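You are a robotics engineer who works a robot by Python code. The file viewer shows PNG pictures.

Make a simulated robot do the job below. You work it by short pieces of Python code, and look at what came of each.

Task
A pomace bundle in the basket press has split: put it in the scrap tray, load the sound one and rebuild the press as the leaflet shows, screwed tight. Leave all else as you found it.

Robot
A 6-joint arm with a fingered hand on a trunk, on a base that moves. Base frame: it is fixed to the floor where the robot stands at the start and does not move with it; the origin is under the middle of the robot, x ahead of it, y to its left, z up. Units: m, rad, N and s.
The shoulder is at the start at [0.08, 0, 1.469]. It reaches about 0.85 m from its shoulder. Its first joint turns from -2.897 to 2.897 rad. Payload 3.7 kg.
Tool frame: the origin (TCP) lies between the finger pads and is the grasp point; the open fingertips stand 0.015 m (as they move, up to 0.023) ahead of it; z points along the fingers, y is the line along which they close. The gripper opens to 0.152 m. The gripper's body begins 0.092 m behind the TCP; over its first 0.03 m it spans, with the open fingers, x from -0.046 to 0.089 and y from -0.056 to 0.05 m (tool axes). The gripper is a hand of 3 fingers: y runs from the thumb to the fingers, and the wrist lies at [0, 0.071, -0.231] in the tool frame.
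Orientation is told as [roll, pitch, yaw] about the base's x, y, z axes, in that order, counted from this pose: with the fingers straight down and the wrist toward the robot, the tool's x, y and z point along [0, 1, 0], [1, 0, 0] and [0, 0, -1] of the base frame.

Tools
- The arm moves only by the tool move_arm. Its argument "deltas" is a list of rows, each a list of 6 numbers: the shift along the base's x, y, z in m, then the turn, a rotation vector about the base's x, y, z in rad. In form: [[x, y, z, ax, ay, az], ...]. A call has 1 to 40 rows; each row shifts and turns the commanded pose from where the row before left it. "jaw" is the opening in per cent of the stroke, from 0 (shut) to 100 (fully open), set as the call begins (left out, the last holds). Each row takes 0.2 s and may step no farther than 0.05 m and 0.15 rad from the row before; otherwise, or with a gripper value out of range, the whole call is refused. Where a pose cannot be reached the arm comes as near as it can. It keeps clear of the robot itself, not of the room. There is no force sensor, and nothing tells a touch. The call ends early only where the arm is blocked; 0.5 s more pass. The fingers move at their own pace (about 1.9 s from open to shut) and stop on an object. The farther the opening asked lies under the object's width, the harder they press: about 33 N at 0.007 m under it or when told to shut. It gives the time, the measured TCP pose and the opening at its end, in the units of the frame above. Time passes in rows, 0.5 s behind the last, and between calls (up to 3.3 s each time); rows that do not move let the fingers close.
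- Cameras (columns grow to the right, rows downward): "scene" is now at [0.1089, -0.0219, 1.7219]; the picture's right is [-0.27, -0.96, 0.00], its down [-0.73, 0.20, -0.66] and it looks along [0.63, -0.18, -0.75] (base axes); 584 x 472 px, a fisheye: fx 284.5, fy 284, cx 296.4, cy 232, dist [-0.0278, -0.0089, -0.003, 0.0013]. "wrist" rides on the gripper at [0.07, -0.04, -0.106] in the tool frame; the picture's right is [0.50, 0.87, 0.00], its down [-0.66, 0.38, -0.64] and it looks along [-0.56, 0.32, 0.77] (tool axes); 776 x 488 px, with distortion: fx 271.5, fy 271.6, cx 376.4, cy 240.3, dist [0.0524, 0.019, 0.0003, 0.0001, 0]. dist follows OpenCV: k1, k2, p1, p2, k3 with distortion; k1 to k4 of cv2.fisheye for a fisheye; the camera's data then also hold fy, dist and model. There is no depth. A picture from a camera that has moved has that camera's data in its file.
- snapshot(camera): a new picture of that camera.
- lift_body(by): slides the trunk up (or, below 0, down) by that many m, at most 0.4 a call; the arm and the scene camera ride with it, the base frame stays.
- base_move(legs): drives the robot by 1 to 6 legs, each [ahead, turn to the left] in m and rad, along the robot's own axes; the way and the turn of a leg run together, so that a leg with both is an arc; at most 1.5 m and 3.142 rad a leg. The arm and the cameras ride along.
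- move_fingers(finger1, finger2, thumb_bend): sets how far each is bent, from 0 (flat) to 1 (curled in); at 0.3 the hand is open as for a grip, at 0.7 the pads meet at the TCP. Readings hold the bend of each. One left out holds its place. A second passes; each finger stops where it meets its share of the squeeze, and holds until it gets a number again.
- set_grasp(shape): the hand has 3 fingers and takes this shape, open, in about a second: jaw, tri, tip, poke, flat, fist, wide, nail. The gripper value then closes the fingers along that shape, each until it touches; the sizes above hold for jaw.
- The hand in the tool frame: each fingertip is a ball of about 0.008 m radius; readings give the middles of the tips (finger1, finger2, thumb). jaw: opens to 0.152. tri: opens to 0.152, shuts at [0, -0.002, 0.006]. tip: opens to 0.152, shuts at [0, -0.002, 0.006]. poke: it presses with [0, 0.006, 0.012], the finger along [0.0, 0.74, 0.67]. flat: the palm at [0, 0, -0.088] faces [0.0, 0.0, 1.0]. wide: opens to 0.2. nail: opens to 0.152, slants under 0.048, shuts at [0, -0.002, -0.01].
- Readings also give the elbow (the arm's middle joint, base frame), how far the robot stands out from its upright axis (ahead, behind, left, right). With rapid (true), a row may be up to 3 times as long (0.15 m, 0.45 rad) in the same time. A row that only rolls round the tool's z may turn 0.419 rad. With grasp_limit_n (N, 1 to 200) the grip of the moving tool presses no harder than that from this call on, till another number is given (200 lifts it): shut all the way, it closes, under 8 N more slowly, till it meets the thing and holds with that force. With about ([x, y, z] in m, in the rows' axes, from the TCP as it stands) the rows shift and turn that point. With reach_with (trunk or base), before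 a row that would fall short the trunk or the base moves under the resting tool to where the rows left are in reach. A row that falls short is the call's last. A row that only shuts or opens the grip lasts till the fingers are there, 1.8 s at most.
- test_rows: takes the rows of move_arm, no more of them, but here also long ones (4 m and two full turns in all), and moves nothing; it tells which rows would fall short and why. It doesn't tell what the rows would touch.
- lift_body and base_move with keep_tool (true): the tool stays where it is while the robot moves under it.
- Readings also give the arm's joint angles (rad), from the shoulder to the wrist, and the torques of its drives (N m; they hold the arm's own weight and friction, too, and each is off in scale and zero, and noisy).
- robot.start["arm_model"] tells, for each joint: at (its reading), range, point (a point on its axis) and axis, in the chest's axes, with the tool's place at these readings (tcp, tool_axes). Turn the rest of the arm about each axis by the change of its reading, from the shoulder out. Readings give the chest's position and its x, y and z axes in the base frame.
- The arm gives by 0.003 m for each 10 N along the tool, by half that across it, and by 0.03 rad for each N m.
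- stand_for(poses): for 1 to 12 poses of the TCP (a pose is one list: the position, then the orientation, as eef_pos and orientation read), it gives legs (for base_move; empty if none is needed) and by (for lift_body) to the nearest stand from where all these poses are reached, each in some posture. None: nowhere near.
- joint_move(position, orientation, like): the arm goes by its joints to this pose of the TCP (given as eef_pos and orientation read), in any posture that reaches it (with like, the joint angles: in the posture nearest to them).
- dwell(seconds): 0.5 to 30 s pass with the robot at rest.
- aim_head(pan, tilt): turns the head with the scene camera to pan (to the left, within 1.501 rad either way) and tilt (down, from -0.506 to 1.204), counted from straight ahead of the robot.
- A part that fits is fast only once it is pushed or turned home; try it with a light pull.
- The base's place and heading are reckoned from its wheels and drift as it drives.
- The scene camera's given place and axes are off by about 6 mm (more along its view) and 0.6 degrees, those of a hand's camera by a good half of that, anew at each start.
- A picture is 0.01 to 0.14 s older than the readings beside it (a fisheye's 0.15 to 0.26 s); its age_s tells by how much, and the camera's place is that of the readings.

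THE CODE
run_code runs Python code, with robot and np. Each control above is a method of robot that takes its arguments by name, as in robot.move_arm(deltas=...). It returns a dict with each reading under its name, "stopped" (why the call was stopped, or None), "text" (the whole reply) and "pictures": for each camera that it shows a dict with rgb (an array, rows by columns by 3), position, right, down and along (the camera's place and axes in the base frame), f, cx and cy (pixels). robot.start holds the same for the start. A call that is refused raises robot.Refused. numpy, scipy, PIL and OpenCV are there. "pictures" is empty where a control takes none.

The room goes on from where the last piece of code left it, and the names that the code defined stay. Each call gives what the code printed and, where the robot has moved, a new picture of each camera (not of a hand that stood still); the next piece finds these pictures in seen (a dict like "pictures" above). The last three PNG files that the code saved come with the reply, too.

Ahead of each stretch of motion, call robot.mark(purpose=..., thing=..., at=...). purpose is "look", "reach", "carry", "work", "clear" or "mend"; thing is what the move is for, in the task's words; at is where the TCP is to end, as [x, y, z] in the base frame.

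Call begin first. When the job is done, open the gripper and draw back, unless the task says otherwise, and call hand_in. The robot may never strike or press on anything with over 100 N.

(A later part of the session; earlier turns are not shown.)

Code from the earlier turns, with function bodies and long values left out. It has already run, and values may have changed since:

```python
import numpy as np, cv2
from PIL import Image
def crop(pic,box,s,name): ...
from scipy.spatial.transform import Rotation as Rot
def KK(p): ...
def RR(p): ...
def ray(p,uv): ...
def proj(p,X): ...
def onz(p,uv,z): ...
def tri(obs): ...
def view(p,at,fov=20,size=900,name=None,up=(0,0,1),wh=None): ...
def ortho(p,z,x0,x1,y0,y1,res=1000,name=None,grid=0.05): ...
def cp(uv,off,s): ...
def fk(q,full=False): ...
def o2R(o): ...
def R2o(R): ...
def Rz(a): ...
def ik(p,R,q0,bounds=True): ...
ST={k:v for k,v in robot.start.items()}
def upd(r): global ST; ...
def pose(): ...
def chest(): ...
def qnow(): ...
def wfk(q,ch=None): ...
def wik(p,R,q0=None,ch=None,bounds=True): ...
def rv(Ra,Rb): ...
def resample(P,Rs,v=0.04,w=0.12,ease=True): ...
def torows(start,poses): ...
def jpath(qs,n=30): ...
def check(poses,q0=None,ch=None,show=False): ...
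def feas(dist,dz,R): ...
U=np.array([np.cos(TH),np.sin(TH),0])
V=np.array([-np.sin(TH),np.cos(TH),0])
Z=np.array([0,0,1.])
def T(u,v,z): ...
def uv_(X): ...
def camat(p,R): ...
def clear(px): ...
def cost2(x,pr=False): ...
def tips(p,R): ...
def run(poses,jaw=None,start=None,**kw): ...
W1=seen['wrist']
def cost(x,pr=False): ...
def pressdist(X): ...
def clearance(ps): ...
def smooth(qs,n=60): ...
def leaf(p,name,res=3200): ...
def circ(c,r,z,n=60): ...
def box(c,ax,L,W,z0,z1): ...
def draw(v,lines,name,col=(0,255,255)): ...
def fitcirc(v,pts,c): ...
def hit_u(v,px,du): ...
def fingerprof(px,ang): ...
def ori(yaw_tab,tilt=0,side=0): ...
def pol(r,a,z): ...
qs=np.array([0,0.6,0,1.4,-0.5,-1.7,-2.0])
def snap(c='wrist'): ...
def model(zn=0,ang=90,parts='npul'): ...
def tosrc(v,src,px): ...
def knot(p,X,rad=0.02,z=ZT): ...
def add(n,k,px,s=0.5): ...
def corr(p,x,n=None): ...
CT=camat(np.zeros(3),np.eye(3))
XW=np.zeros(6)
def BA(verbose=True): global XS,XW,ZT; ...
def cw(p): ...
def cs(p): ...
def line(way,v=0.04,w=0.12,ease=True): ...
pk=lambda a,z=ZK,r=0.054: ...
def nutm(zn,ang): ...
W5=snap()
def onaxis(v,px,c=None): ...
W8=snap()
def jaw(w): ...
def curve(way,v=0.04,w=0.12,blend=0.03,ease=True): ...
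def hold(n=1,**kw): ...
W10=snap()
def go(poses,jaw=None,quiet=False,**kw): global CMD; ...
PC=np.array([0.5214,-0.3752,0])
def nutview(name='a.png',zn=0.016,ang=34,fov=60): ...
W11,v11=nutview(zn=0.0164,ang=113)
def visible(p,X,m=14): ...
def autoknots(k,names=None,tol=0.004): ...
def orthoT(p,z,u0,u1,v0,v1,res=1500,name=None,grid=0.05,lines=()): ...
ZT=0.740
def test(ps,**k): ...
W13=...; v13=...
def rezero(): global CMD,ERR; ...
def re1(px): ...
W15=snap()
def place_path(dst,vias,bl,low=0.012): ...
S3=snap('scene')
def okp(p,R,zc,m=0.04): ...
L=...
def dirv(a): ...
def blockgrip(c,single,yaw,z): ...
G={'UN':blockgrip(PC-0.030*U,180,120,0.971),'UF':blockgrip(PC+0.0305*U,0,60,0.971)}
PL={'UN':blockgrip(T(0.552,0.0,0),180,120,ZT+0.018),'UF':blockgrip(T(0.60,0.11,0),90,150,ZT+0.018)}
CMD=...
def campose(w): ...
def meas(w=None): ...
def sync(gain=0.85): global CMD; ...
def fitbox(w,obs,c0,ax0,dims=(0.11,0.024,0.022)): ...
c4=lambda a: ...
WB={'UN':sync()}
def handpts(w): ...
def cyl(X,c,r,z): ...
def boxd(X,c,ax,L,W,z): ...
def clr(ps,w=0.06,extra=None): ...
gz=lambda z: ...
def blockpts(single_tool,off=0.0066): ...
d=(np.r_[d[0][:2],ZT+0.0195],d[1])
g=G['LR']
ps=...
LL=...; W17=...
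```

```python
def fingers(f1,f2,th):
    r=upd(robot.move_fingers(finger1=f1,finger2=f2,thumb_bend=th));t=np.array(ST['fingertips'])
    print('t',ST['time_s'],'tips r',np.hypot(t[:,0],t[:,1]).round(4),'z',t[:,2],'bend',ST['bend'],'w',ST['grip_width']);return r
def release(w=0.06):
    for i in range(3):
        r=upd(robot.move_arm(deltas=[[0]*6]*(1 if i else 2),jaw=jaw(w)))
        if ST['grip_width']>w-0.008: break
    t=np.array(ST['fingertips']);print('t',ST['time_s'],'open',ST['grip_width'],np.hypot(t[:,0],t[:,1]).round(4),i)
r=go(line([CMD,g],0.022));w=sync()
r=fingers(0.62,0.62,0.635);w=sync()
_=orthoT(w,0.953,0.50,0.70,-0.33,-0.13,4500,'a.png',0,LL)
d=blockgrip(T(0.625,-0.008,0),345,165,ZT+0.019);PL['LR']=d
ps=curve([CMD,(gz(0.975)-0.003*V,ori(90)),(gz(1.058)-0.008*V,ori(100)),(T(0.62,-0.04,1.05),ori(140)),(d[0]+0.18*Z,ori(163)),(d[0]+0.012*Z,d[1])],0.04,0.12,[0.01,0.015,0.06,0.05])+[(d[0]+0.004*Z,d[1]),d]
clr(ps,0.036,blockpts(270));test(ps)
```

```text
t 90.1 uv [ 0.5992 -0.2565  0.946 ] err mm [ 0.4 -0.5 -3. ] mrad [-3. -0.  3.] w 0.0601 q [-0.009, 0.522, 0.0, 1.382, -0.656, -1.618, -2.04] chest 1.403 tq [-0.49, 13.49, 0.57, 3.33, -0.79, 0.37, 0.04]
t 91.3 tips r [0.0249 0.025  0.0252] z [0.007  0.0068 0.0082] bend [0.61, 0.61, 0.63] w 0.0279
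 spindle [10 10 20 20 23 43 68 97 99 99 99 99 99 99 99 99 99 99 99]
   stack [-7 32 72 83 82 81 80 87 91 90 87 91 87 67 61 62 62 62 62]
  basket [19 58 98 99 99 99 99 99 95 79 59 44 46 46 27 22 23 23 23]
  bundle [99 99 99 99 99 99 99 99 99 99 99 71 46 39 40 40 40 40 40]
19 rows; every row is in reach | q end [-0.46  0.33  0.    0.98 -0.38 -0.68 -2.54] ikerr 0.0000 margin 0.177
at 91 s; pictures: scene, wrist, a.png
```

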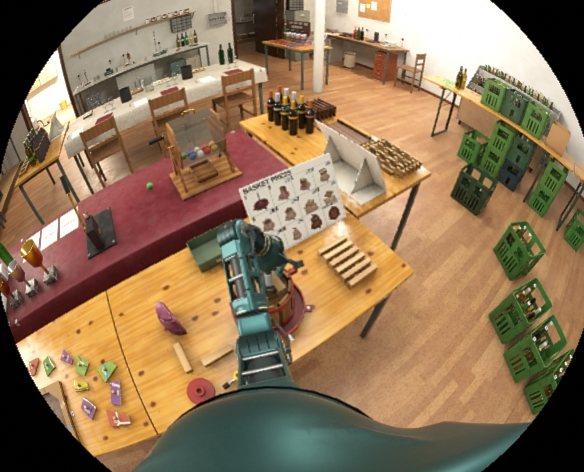

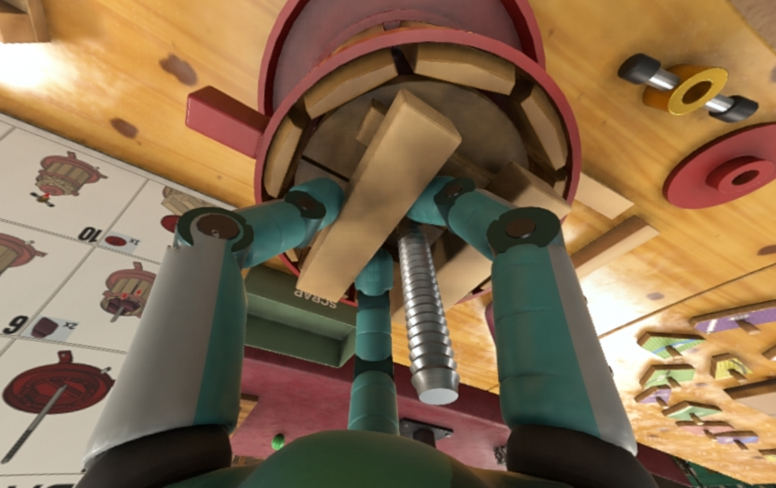

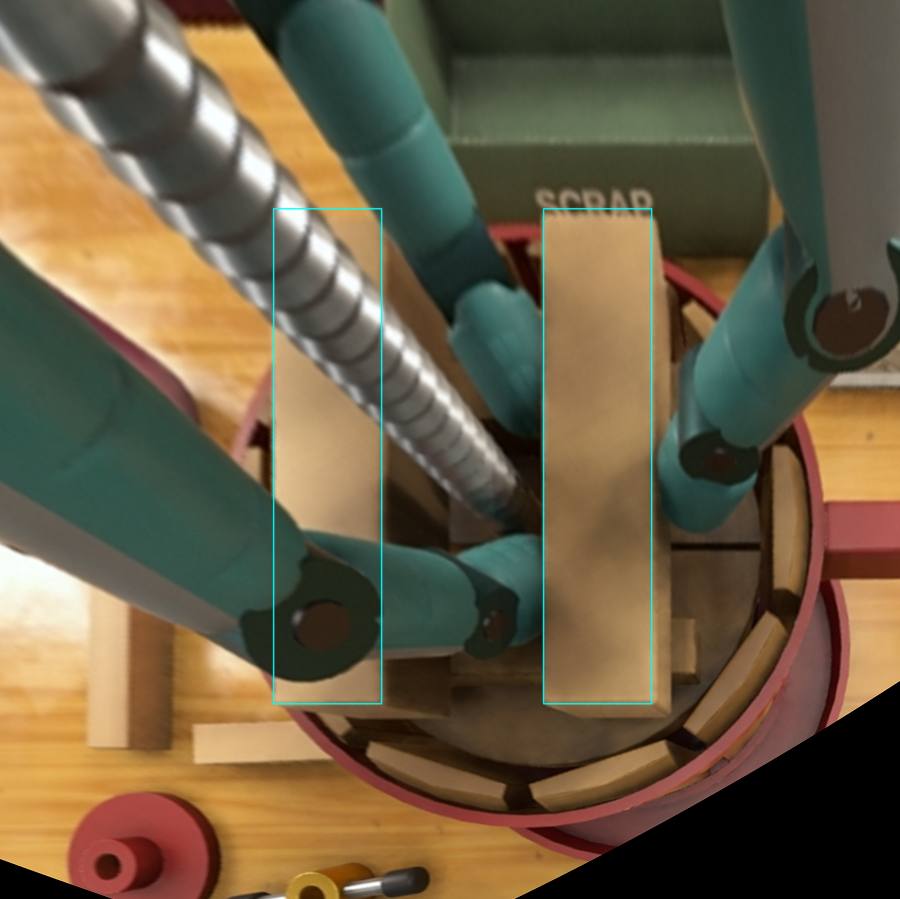

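```python
print(CMD[0])
d=(np.r_[d[0][:2],ZT+0.0168],d[1]);PL['LR']=d
ps=curve([CMD,(gz(0.975)-0.003*V,ori(90)),(gz(1.058)-0.008*V,ori(100)),(T(0.62,-0.04,1.05),ori(140)),(d[0]+0.18*Z,ori(163)),(d[0]+0.012*Z,d[1])],0.04,0.12,[0.01,0.015,0.06,0.05])+[(d[0]+0.004*Z,d[1]),d]
robot.mark(purpose='carry',thing='right lower block to the table',at=list(map(float,d[0])))
r=go(ps)
robot.mark(purpose='clear',thing='right lower block',at=list(map(float,CMD[0]+0.1*Z)))
release();WB['LR']=sync()
g=blockgrip(PC+0.031*V,90,148,0.949)
for y in (146,148,150):
    for tl in (0,3,-3): print(y,tl,[np.round(check([(gz(z),Rot.from_rotvec(np.radians(tl)*U).as_matrix()@ori(y))],qs)[0][6],3) for z in (0.949,1.0,1.05)])
```

```text
[ 0.5157 -0.3982  0.9465]
t 95.4 uv [ 0.6173 -0.0045  0.7609] err mm [-0.8  2.1  4.1] mrad [-3.  1. -4.] w 0.0273 q [-0.464, 0.323, 0.0, 0.995, -0.386, -0.693, -2.538] chest 1.403 tq [-0.73, 9.97, 0.55, 3.25, -0.33, 0.47, 0.09]
t 96.8 open 0.0615 [0.0391 0.0391 0.0399] 1
146 0 [np.float64(-2.919), np.float64(-2.946), np.float64(-2.971)]
146 3 [np.float64(-2.925), np.float64(-2.942), np.float64(-2.958)]
146 -3 [np.float64(-2.912), np.float64(-2.949), np.float64(-2.983)]
148 0 [np.float64(-2.956), np.float64(-2.979), np.float64(-3.0)]
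148 3 [np.float64(-2.961), np.float64(-2.974), np.float64(-2.986)]
148 -3 [np.float64(-2.95), np.float64(-2.982), np.float64(-3.002)]
150 0 [np.float64(-2.993), np.float64(-3.002), np.float64(-3.002)]
150 3 [np.float64(-2.998), np.float64(-3.002), np.float64(-3.002)]
150 -3 [np.float64(-2.987), np.float64(-3.002), np.float64(-3.002)]
at 97 s; pictures: scene, wrist
```

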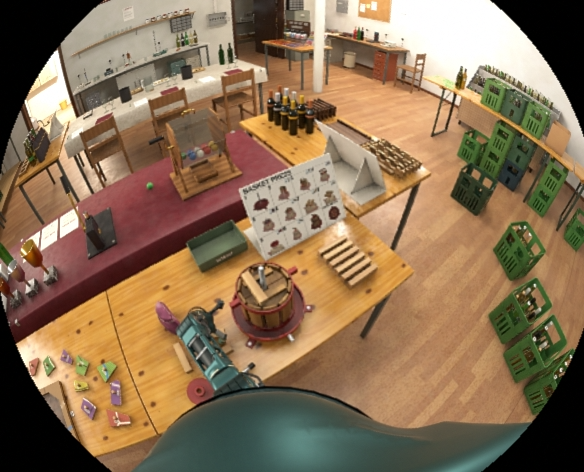

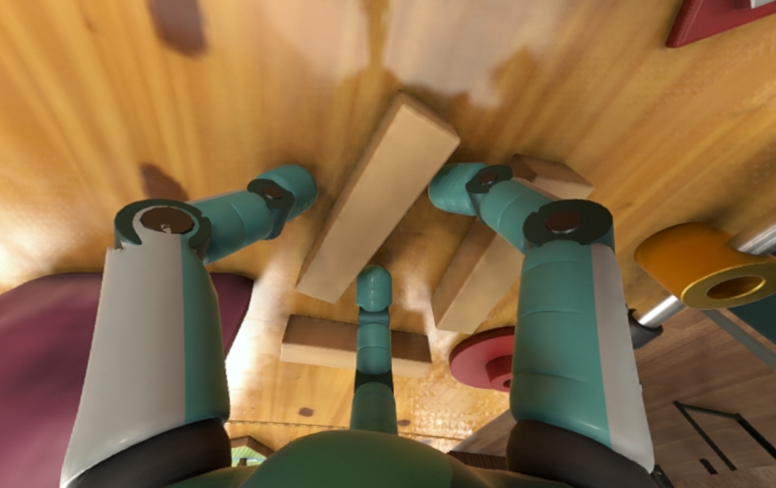

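```python
g=blockgrip(PC+0.031*V,90,147.5,0.9495);G['LL']=g
ps=curve([CMD,(CMD[0]+0.17*Z,CMD[1]),(T(0.61,-0.06,1.05),ori(152)),(gz(1.055),ori(143)),(gz(1.0),ori(146))],0.04,0.12,[0.06,0.06,0.02])
clr(ps)
if test(ps):
    robot.mark(purpose='reach',thing='left lower block',at=list(map(float,g[0])))
    r=go(ps);w=sync();W18=w
    _=orthoT(w,0.953,0.50,0.70,-0.33,-0.13,4500,'a.png',0,LL)
    ps=line([CMD,g],0.022)
    if test(ps):
        r=go(ps);w=sync()
        r=fingers(0.625,0.635,0.615);w=sync();print(CMD[0]);W19=w
        _=orthoT(w,0.953,0.50,0.70,-0.33,-0.13,4500,'b.png',0,LL)
```

```text
spindle [99 99 99 99 99 99 99 99 99 82 52 31 15 16]
   stack [61 61 63 76 96 99 99 99 95 87 85 84 51 32]
  basket [22 22 40 57 59 64 76 94 99 99 99 99 77 58]
  bundle [44 60 63 68 85 99 99 99 99 99 99 99 99 99]
14 rows; every row is in reach | q end [ 0.    0.41  0.    1.8  -0.16 -1.52 -2.95] ikerr 0.0000 margin 0.056
t 100.1 uv [ 0.5982 -0.2084  0.9991] err mm [-0.5  0.1 -0.9] mrad [4. 0. 5.] w 0.0613 q [0.005, 0.405, 0.0, 1.798, -0.15, -1.524, -2.95] chest 1.403 tq [-0.58, 11.92, 0.57, 3.65, -0.1, 0.66, -0.03]
4 rows; every row is in reach | q end [ 0.01  0.35  0.    1.69 -0.14 -1.35 -2.95] ikerr 0.0000 margin 0.053
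t 101.3 uv [ 0.5977 -0.2065  0.9487] err mm [-0.5  2.  -0.8] mrad [-2. -3.  2.] w 0.0613 q [0.005, 0.342, 0.0, 1.693, -0.14, -1.347, -2.946] chest 1.403 tq [0.21, 12.14, 0.51, 3.55, -0.19, 0.64, 0.0]
t 102.6 tips r [0.0245 0.025  0.0248] z [0.0083 0.008  0.006 ] bend [0.61, 0.6, 0.62] w 0.028
[ 0.5277 -0.3508  0.9496]
at 103 s; pictures: scene, wrist, a.png, b.png
```

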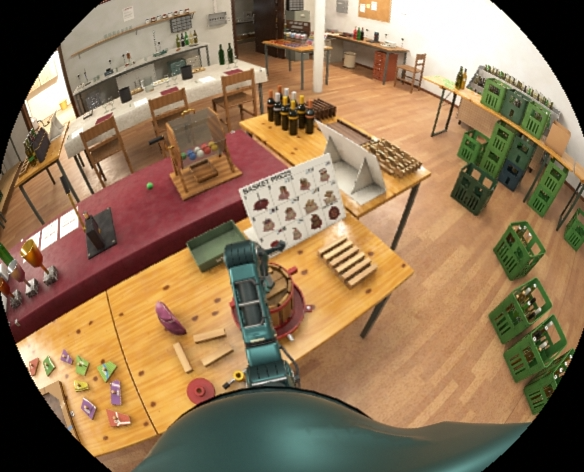

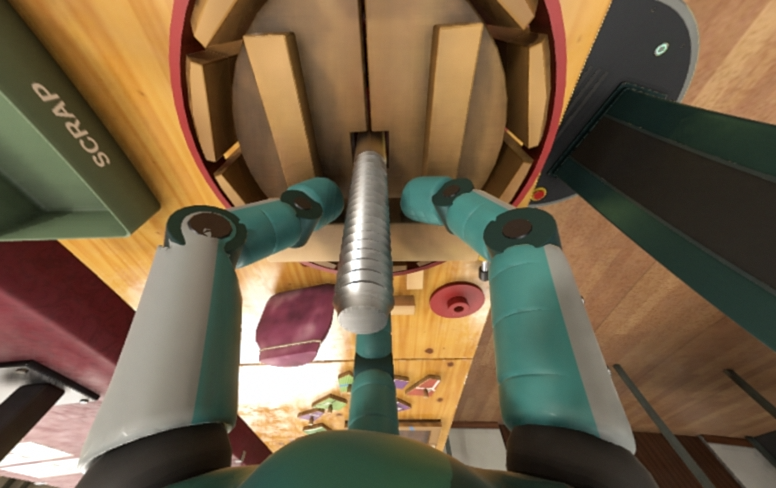

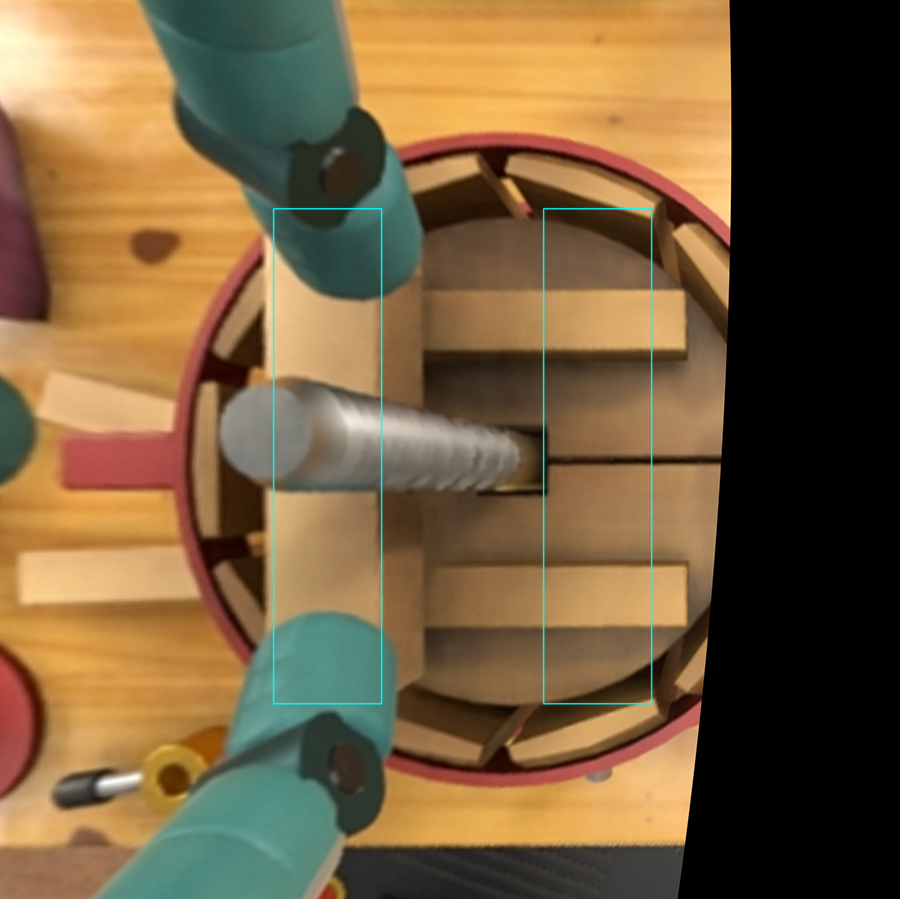

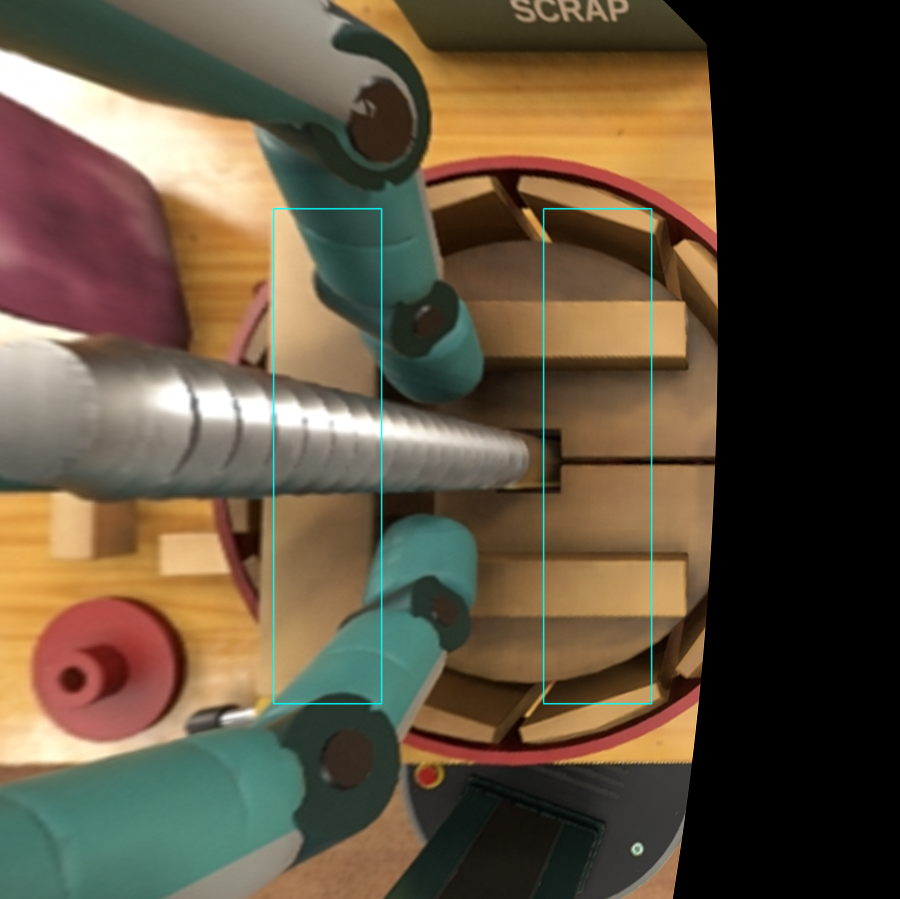

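```python
d=blockgrip(T(0.595,0.182,0),90,150,ZT+0.0195);PL['LL']=d
ps=curve([CMD,(gz(0.975)+0.004*V,ori(146)),(gz(1.0)+0.04*V,ori(146)),(T(0.60,0.06,1.0),ori(150)),(d[0]+0.13*Z,ori(150)),(d[0]+0.012*Z,d[1])],0.04,0.12,[0.012,0.02,0.08,0.05])+[(d[0]+0.004*Z,d[1]),d]
clr(ps,0.036,blockpts(150))
if test(ps):
    robot.mark(purpose='carry',thing='left lower block to the table',at=list(map(float,d[0])))
    r=go(ps)
    robot.mark(purpose='clear',thing='left lower block',at=list(map(float,CMD[0]+0.1*Z)))
    release();WB['LL']=sync()
def opx(px,z=0.953,res=4500,u1=0.70,v1=-0.13): return T(u1-px[1]/res,v1-px[0]/res,z)
for nm,a,b,c in [('far batten far-right',(690,330),(686,290),(686,301)),('far batten near-right',(690,391),(686,351),(686,357)),('near batten far-right',(690,606),(686,565),(686,559)),('near batten near-right',(690,668),(686,627),(686,616)),('far batten foot',(690,417),(686,360),(686,369)),('notch near right',None,(548,494),(561,492)),('notch far right',None,(548,426),(561,430))]:
    o=[(w_,proj(w_,opx(x))) for w_,x in ((W17,a),(W18,b),(W19,c)) if x]
    X,e=tri(o);print(nm,uv_(X-PC),e)
```

```text
spindle [10 31 65 89 99 99 99 99 99 99 99 99 99 99 99 99 99]
   stack [-4 21 35 60 95 99 99 99 99 99 99 99 99 99 99 99 99]
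  basket [22 47 54 59 74 99 99 99 99 99 99 99 99 99 99 99 99]
  bundle [99 99 99 99 99 99 99 94 72 53 53 51 43 43 43 43 43]
17 rows; every row is in reach | q end [-0.93  0.63  0.    0.43 -0.83 -0.9  -1.55] ikerr 0.0000 margin 0.073
t 106.5 uv [0.5942 0.1761 0.7629] err mm [-0.6  0.9  3.4] mrad [ 2. -1. -2.] w 0.0286 q [-0.93, 0.627, 0.0, 0.45, -0.817, -0.908, -1.564] chest 1.404 tq [-1.21, 12.95, 0.56, 1.96, -0.31, 0.11, 0.04]
t 107.7 open 0.0595 [0.0377 0.038  0.038 ] 1
far batten far-right [ 0.0447 -0.0486  0.9259] [array([0.3, 0.2]), array([-0.2, -0. ]), array([ 0.2, -0.8])]
far batten near-right [ 0.0289 -0.0486  0.9259] [array([0.3, 0.2]), array([-0.5, -0. ]), array([ 0.6, -0.9])]
near batten far-right [-0.0274 -0.0486  0.9269] [array([0.4, 0.2]), array([ 0.1, -0.1]), array([-0.1, -0.9])]
near batten near-right [-0.0434 -0.0486  0.9268] [array([0.4, 0.2]), array([-0.2, -0. ]), array([ 0.3, -0.9])]
far batten foot [ 0.029  -0.0478  0.912 ] [array([0.1, 0.1]), array([-0.2,  0.3]), array([ 0.3, -0.7])]
notch near right [-0.009  -0.0098  0.9154] [array([ 0.1, -0. ]), array([-0.1,  0. ])]
notch far right [ 0.0099 -0.0097  0.9148] [array([0.1, 0. ]), array([-0.1, -0. ])]
at 108 s; pictures: scene, wrist
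```

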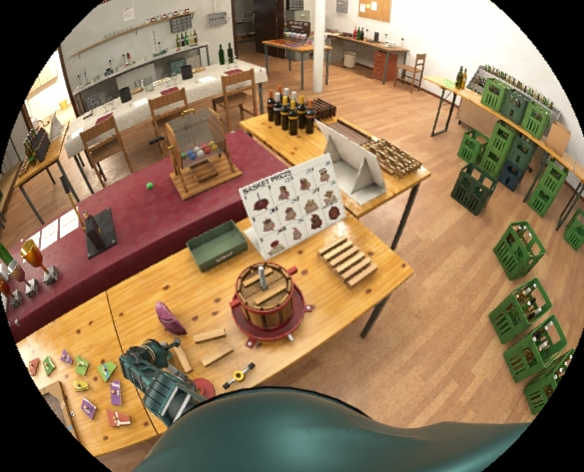

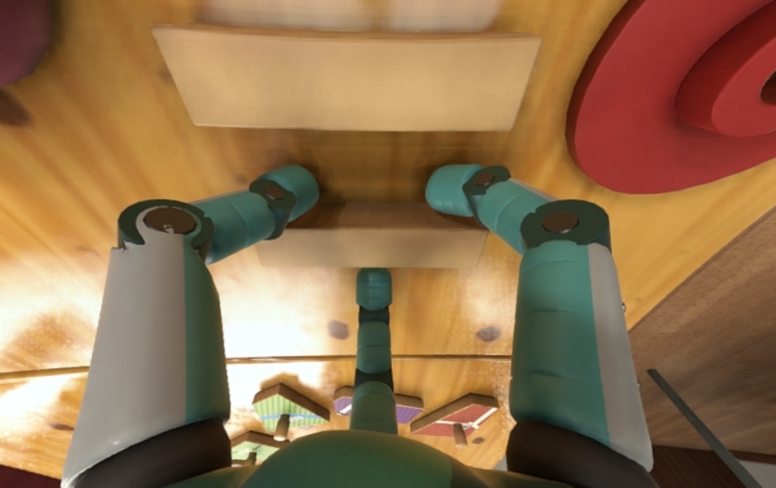

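```python
X,e=tri([(W17,proj(W17,opx((269,241)))),(W18,proj(W18,opx((266,432)))),(cw(W13),tosrc(v13,cw(W13),(440,463)) if False else proj(cw(W13),T(0.69-270/3500,-0.14-252/3500,0.975)))]);print('spindle top',X,uv_(X-PC),e)
BC=T(0.75,0.095,0.81)
VB={}
for k,w_ in dict(a=cw(W5),b=cw(W10),c=W19,d=cw(W11),e=W18,f=cw(W8)).items():
    dist=np.linalg.norm(BC-w_['position']);VB[k]=view(w_,BC,np.degrees(2*np.arctan(0.1/dist)),600);print(k,uv_(w_['position']),dist)
Image.fromarray(np.vstack([np.hstack([VB[k]['rgb'] for k in 'abc']),np.hstack([VB[k]['rgb'] for k in 'def'])])).save('a.png')
im=view(cw(W1),PC+0.87*Z,35,900)['rgb'];Image.fromarray((255*(im/255.)**0.5).astype(np.uint8)).save('b.png')
```

```text
spindle top [ 0.5219 -0.3749  1.0173] [0.0004 0.0005 1.0173] [array([-1. ,  0.5]), array([-0.9, -1.4]), array([1.8, 0.5])]
a [ 0.5239 -0.1765  1.1195] 0.46969908332584537
b [ 0.5193 -0.2379  1.1314] 0.5170836254570194
c [ 0.5933 -0.2877  1.0555] 0.480903729213326
d [ 0.5883 -0.3121  1.1341] 0.5449434896496501
e [ 0.592  -0.289   1.1042] 0.5089209599246778
f [ 0.4604 -0.2433  1.1338] 0.550604860753161
at 108 s; pictures: a.png, b.png
```

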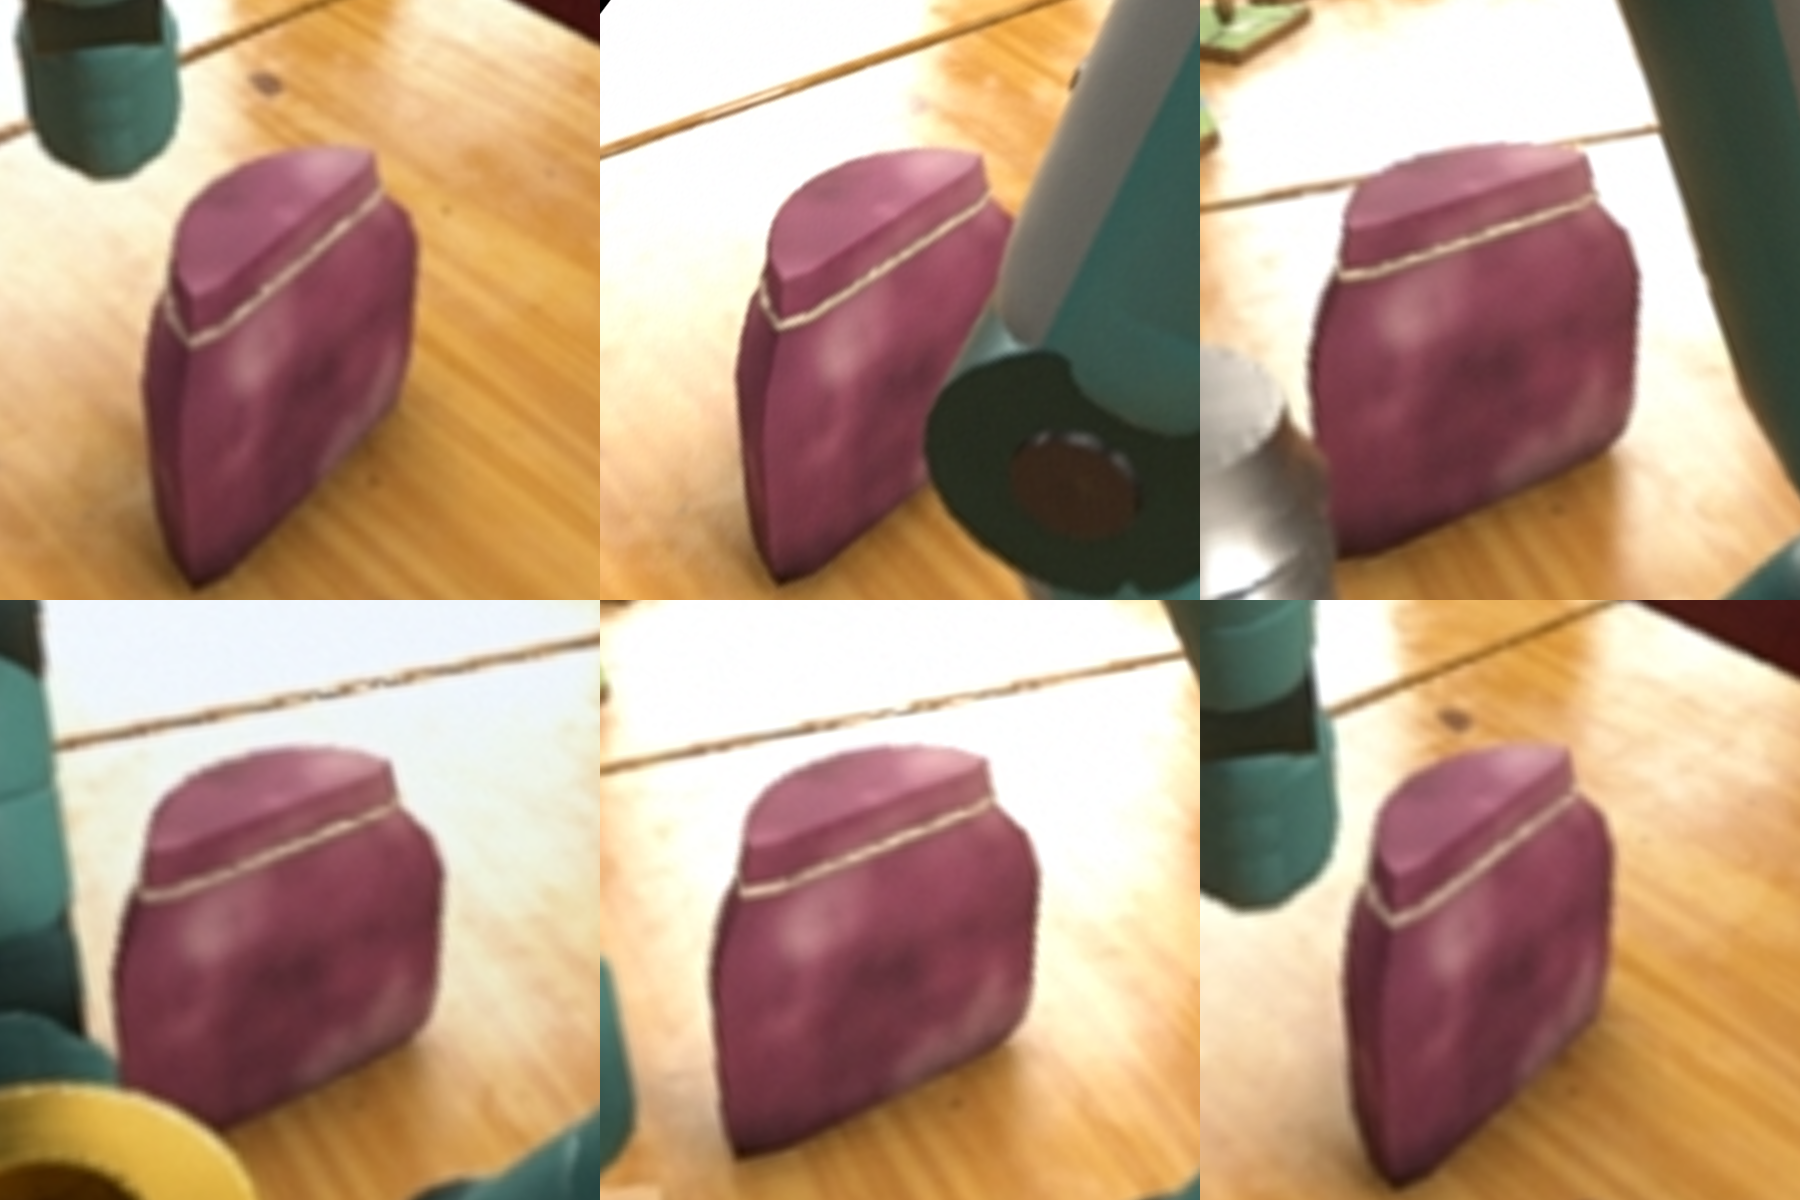

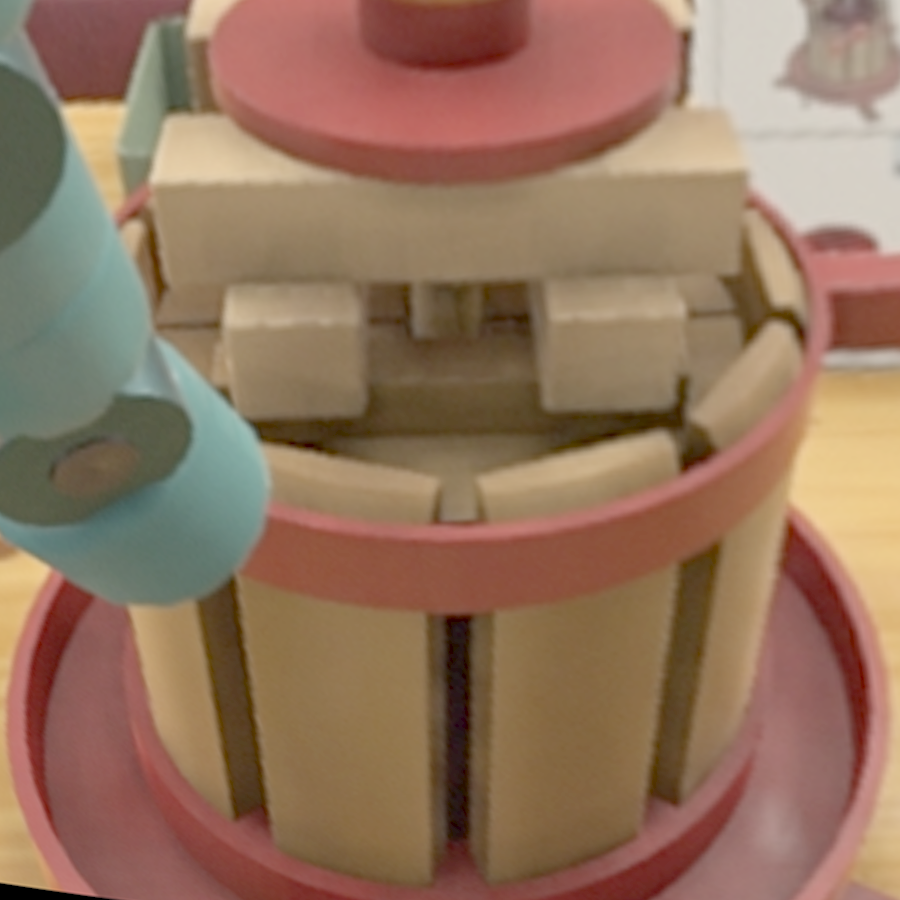

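```python
P3={}
for nm,o in dict(topnear=dict(a=(193,293),b=(180,281),d=(150,250),e=(148,245),f=(196,276),c=(148,232)),topfar=dict(a=(375,150),b=(380,155),c=(385,153),d=(388,162),e=(388,160),f=(367,147)),
  tienear=dict(a=(192,345),b=(180,327),c=(140,276),d=(140,296),e=(140,292),f=(196,321)),tiefar=dict(a=(382,192),b=(388,194),c=(395,197),d=(398,201),e=(395,197),f=(378,186)),
  botnear=dict(a=(197,587),b=(180,582),e=(138,558),f=(200,588)),shoulderfar=dict(a=(417,240),c=(439,275),d=(443,275),e=(440,272),f=(414,245))).items():
    X,e=tri([(VB[k],px) for k,px in o.items()]);P3[nm]=X;print(nm,uv_(X),np.abs(e).max())
zt=0.5*(P3['topnear'][2]+P3['topfar'][2])
Image.fromarray(np.hstack([orthoT(w_,zt,0.66,0.84,0.02,0.16,3500,None,0.02) for w_ in (cw(W5),cw(W11),cs(S3))])).save('a.png')
Image.fromarray(np.hstack([orthoT(w_,ZT,0.66,0.84,0.02,0.16,3500,None,0.02) for w_ in (cw(W5),cw(W11),cs(S3))])).save('b.png')
```

```text
topnear [0.6939 0.0755 0.8566] 4.1
topfar [0.7795 0.0937 0.8581] 4.6
tienear [0.6883 0.0684 0.8463] 2.7
tiefar [0.7819 0.0913 0.8434] 4.3
botnear [0.6794 0.062  0.7473] 1.6
shoulderfar [0.8017 0.0935 0.8091] 3.7
at 108 s; pictures: a.png, b.png
```

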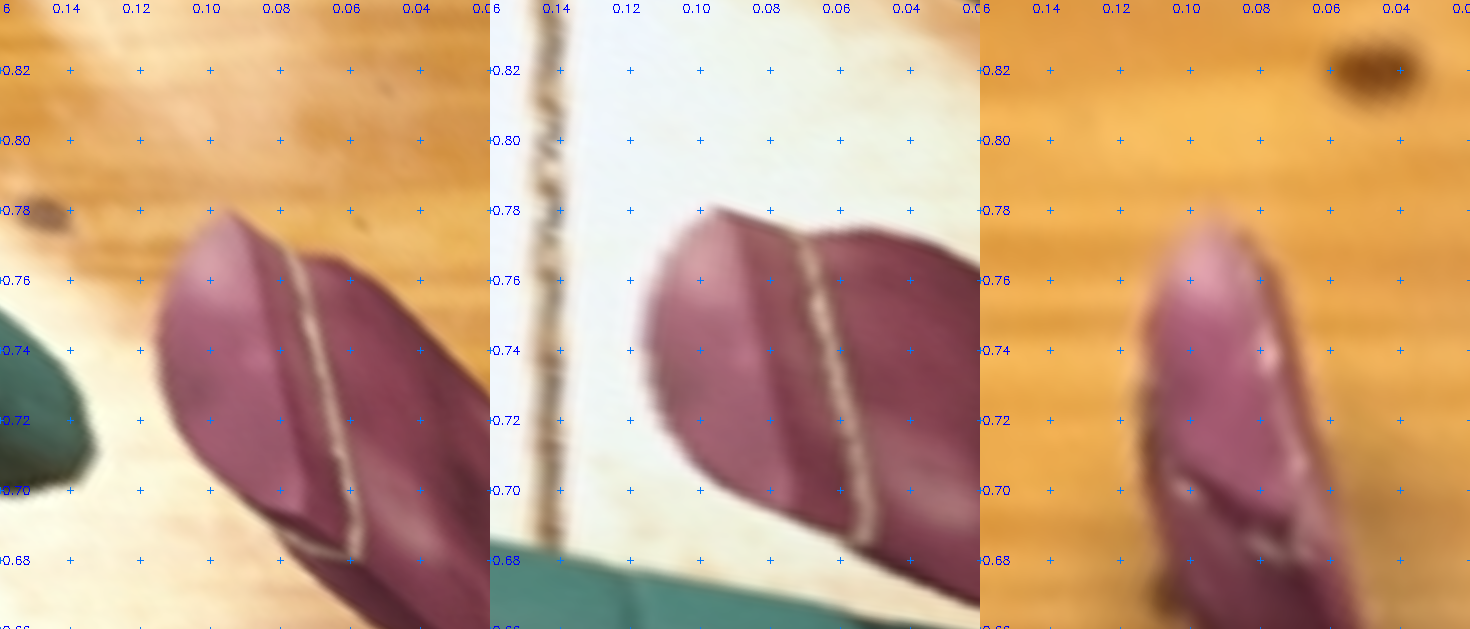

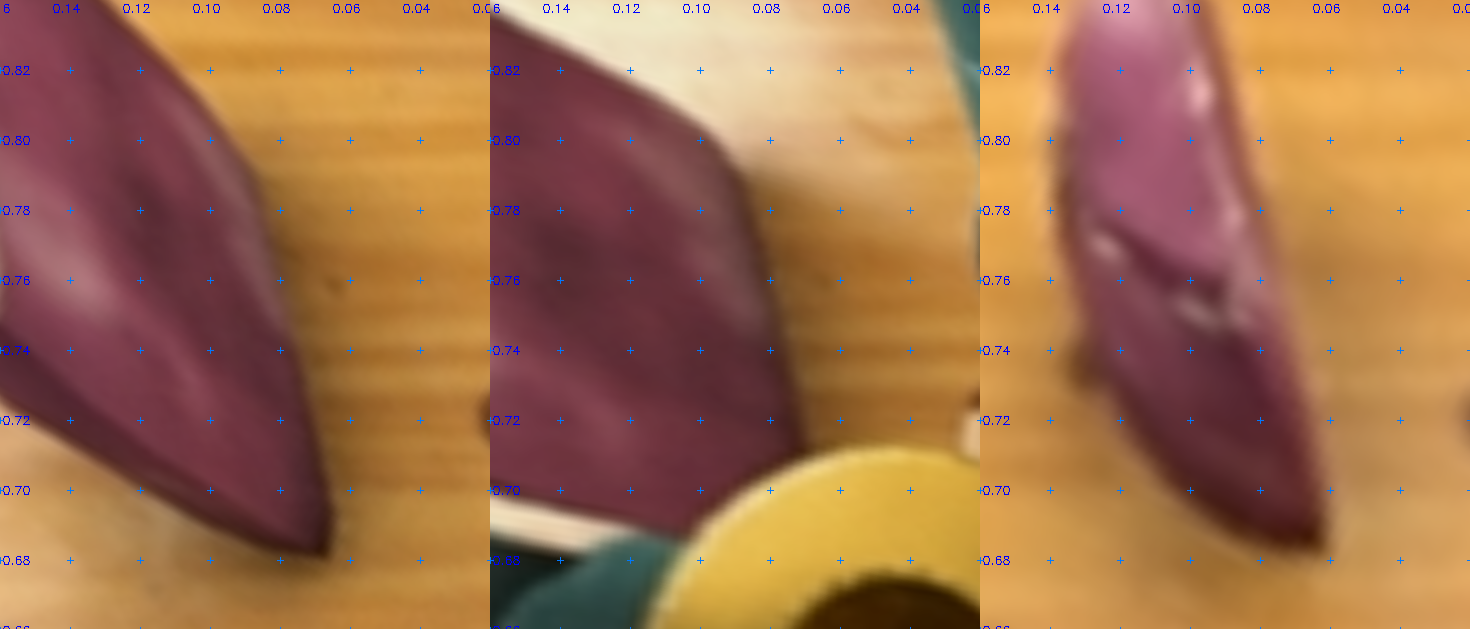

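```python
ct=corr(CT,XW);e1=np.array([np.cos(np.radians(30)),0.5,0]);n1=np.array([0.5,-np.cos(np.radians(30)),0])
def onfp(px,h):
    d=ray(ct,px);t=(h-ct['position']@n1)/(d@n1);X=ct['position']+d*t;return np.array([X@e1,X[2]])
for h1,h2 in ((0.0105,0.009),(0.009,0.008)):
  for tip,a,b in [((0.085,0.0062),(610.1,218.9),(582.7,142.9)),((0.038,0.006),(561,222),(486,179)),((0.0245,0.008),(517,229),(452,192))]:
    k1=onfp(a,h1);k2=onfp(b,h2);print(tip,k1,k2,np.linalg.norm(k1-k2).round(4),np.linalg.norm(k2-tip).round(4))
def planeview(w,res=6000):
    a,b=np.meshgrid(np.arange(-0.01,0.09,1/res),np.arange(-0.11,0.03,1/res))
    X=a[...,None]*e1+b[...,None]*Z+0.004*n1;m=proj(ct,X.reshape(-1,3)).reshape(*a.shape,2).astype(np.float32)
    im=cv2.remap(w['rgb'],m[...,0],m[...,1],cv2.INTER_CUBIC)
    for i in range(0,900,60): cv2.line(im,(0,i),(840,i),(255,255,0),1);cv2.line(im,(i,0),(i,900),(255,255,0),1)
    return im
Image.fromarray(np.hstack([planeview(w_) for w_ in (W13,W19,W15)])).save('a.png')
# palm silhouette
for px in [(374,430),(300,438),(450,446),(250,470)]:
    d=ray(ct,px);print(px,[np.round(ct['position']+d*t,3) for t in (0.04,0.06,0.08,0.1,0.12)])
_=orthoT(W19,0.926,0.50,0.70,-0.33,-0.13,5000,'b.png',0,[circ(PC,0.07,0.926),circ(PC,0.08,0.926)])
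_=orthoT(W17,0.926,0.50,0.70,-0.33,-0.13,5000,'c.png',0,[circ(PC,0.07,0.926),circ(PC,0.08,0.926)])
```

```text
(0.085, 0.0062) [ 0.0682 -0.055 ] [ 0.0798 -0.0215] 0.0354 0.0282
(0.038, 0.006) [ 0.0606 -0.0508] [ 0.0525 -0.0172] 0.0346 0.0273
(0.0245, 0.008) [ 0.0517 -0.0478] [ 0.0403 -0.0155] 0.0342 0.0283
(0.085, 0.0062) [ 0.0689 -0.0536] [ 0.0804 -0.0201] 0.0355 0.0267
(0.038, 0.006) [ 0.0611 -0.0494] [ 0.0527 -0.0157] 0.0348 0.0262
(0.0245, 0.008) [ 0.0519 -0.0462] [ 0.0403 -0.014 ] 0.0343 0.0271
(374, 430) [array([ 0.037, -0.02 , -0.095]), array([ 0.02, -0.01, -0.09]), array([ 0.003, -0.001, -0.084]), array([-0.014,  0.009, -0.079]), array([-0.03 ,  0.018, -0.073])]
(300, 438) [array([ 0.033, -0.027, -0.096]), array([ 0.015, -0.022, -0.091]), array([-0.004, -0.016, -0.086]), array([-0.022, -0.01 , -0.081]), array([-0.041, -0.004, -0.076])]
(450, 446) [array([ 0.041, -0.012, -0.097]), array([ 0.027,  0.001, -0.092]), array([ 0.013,  0.014, -0.087]), array([-0.002,  0.027, -0.083]), array([-0.016,  0.04 , -0.078])]
(250, 470) [array([ 0.031, -0.031, -0.099]), array([ 0.012, -0.028, -0.095]), array([-0.007, -0.024, -0.091]), array([-0.026, -0.02 , -0.087]), array([-0.046, -0.017, -0.084])]
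at 108 s; pictures: a.png, b.png, c.png
```

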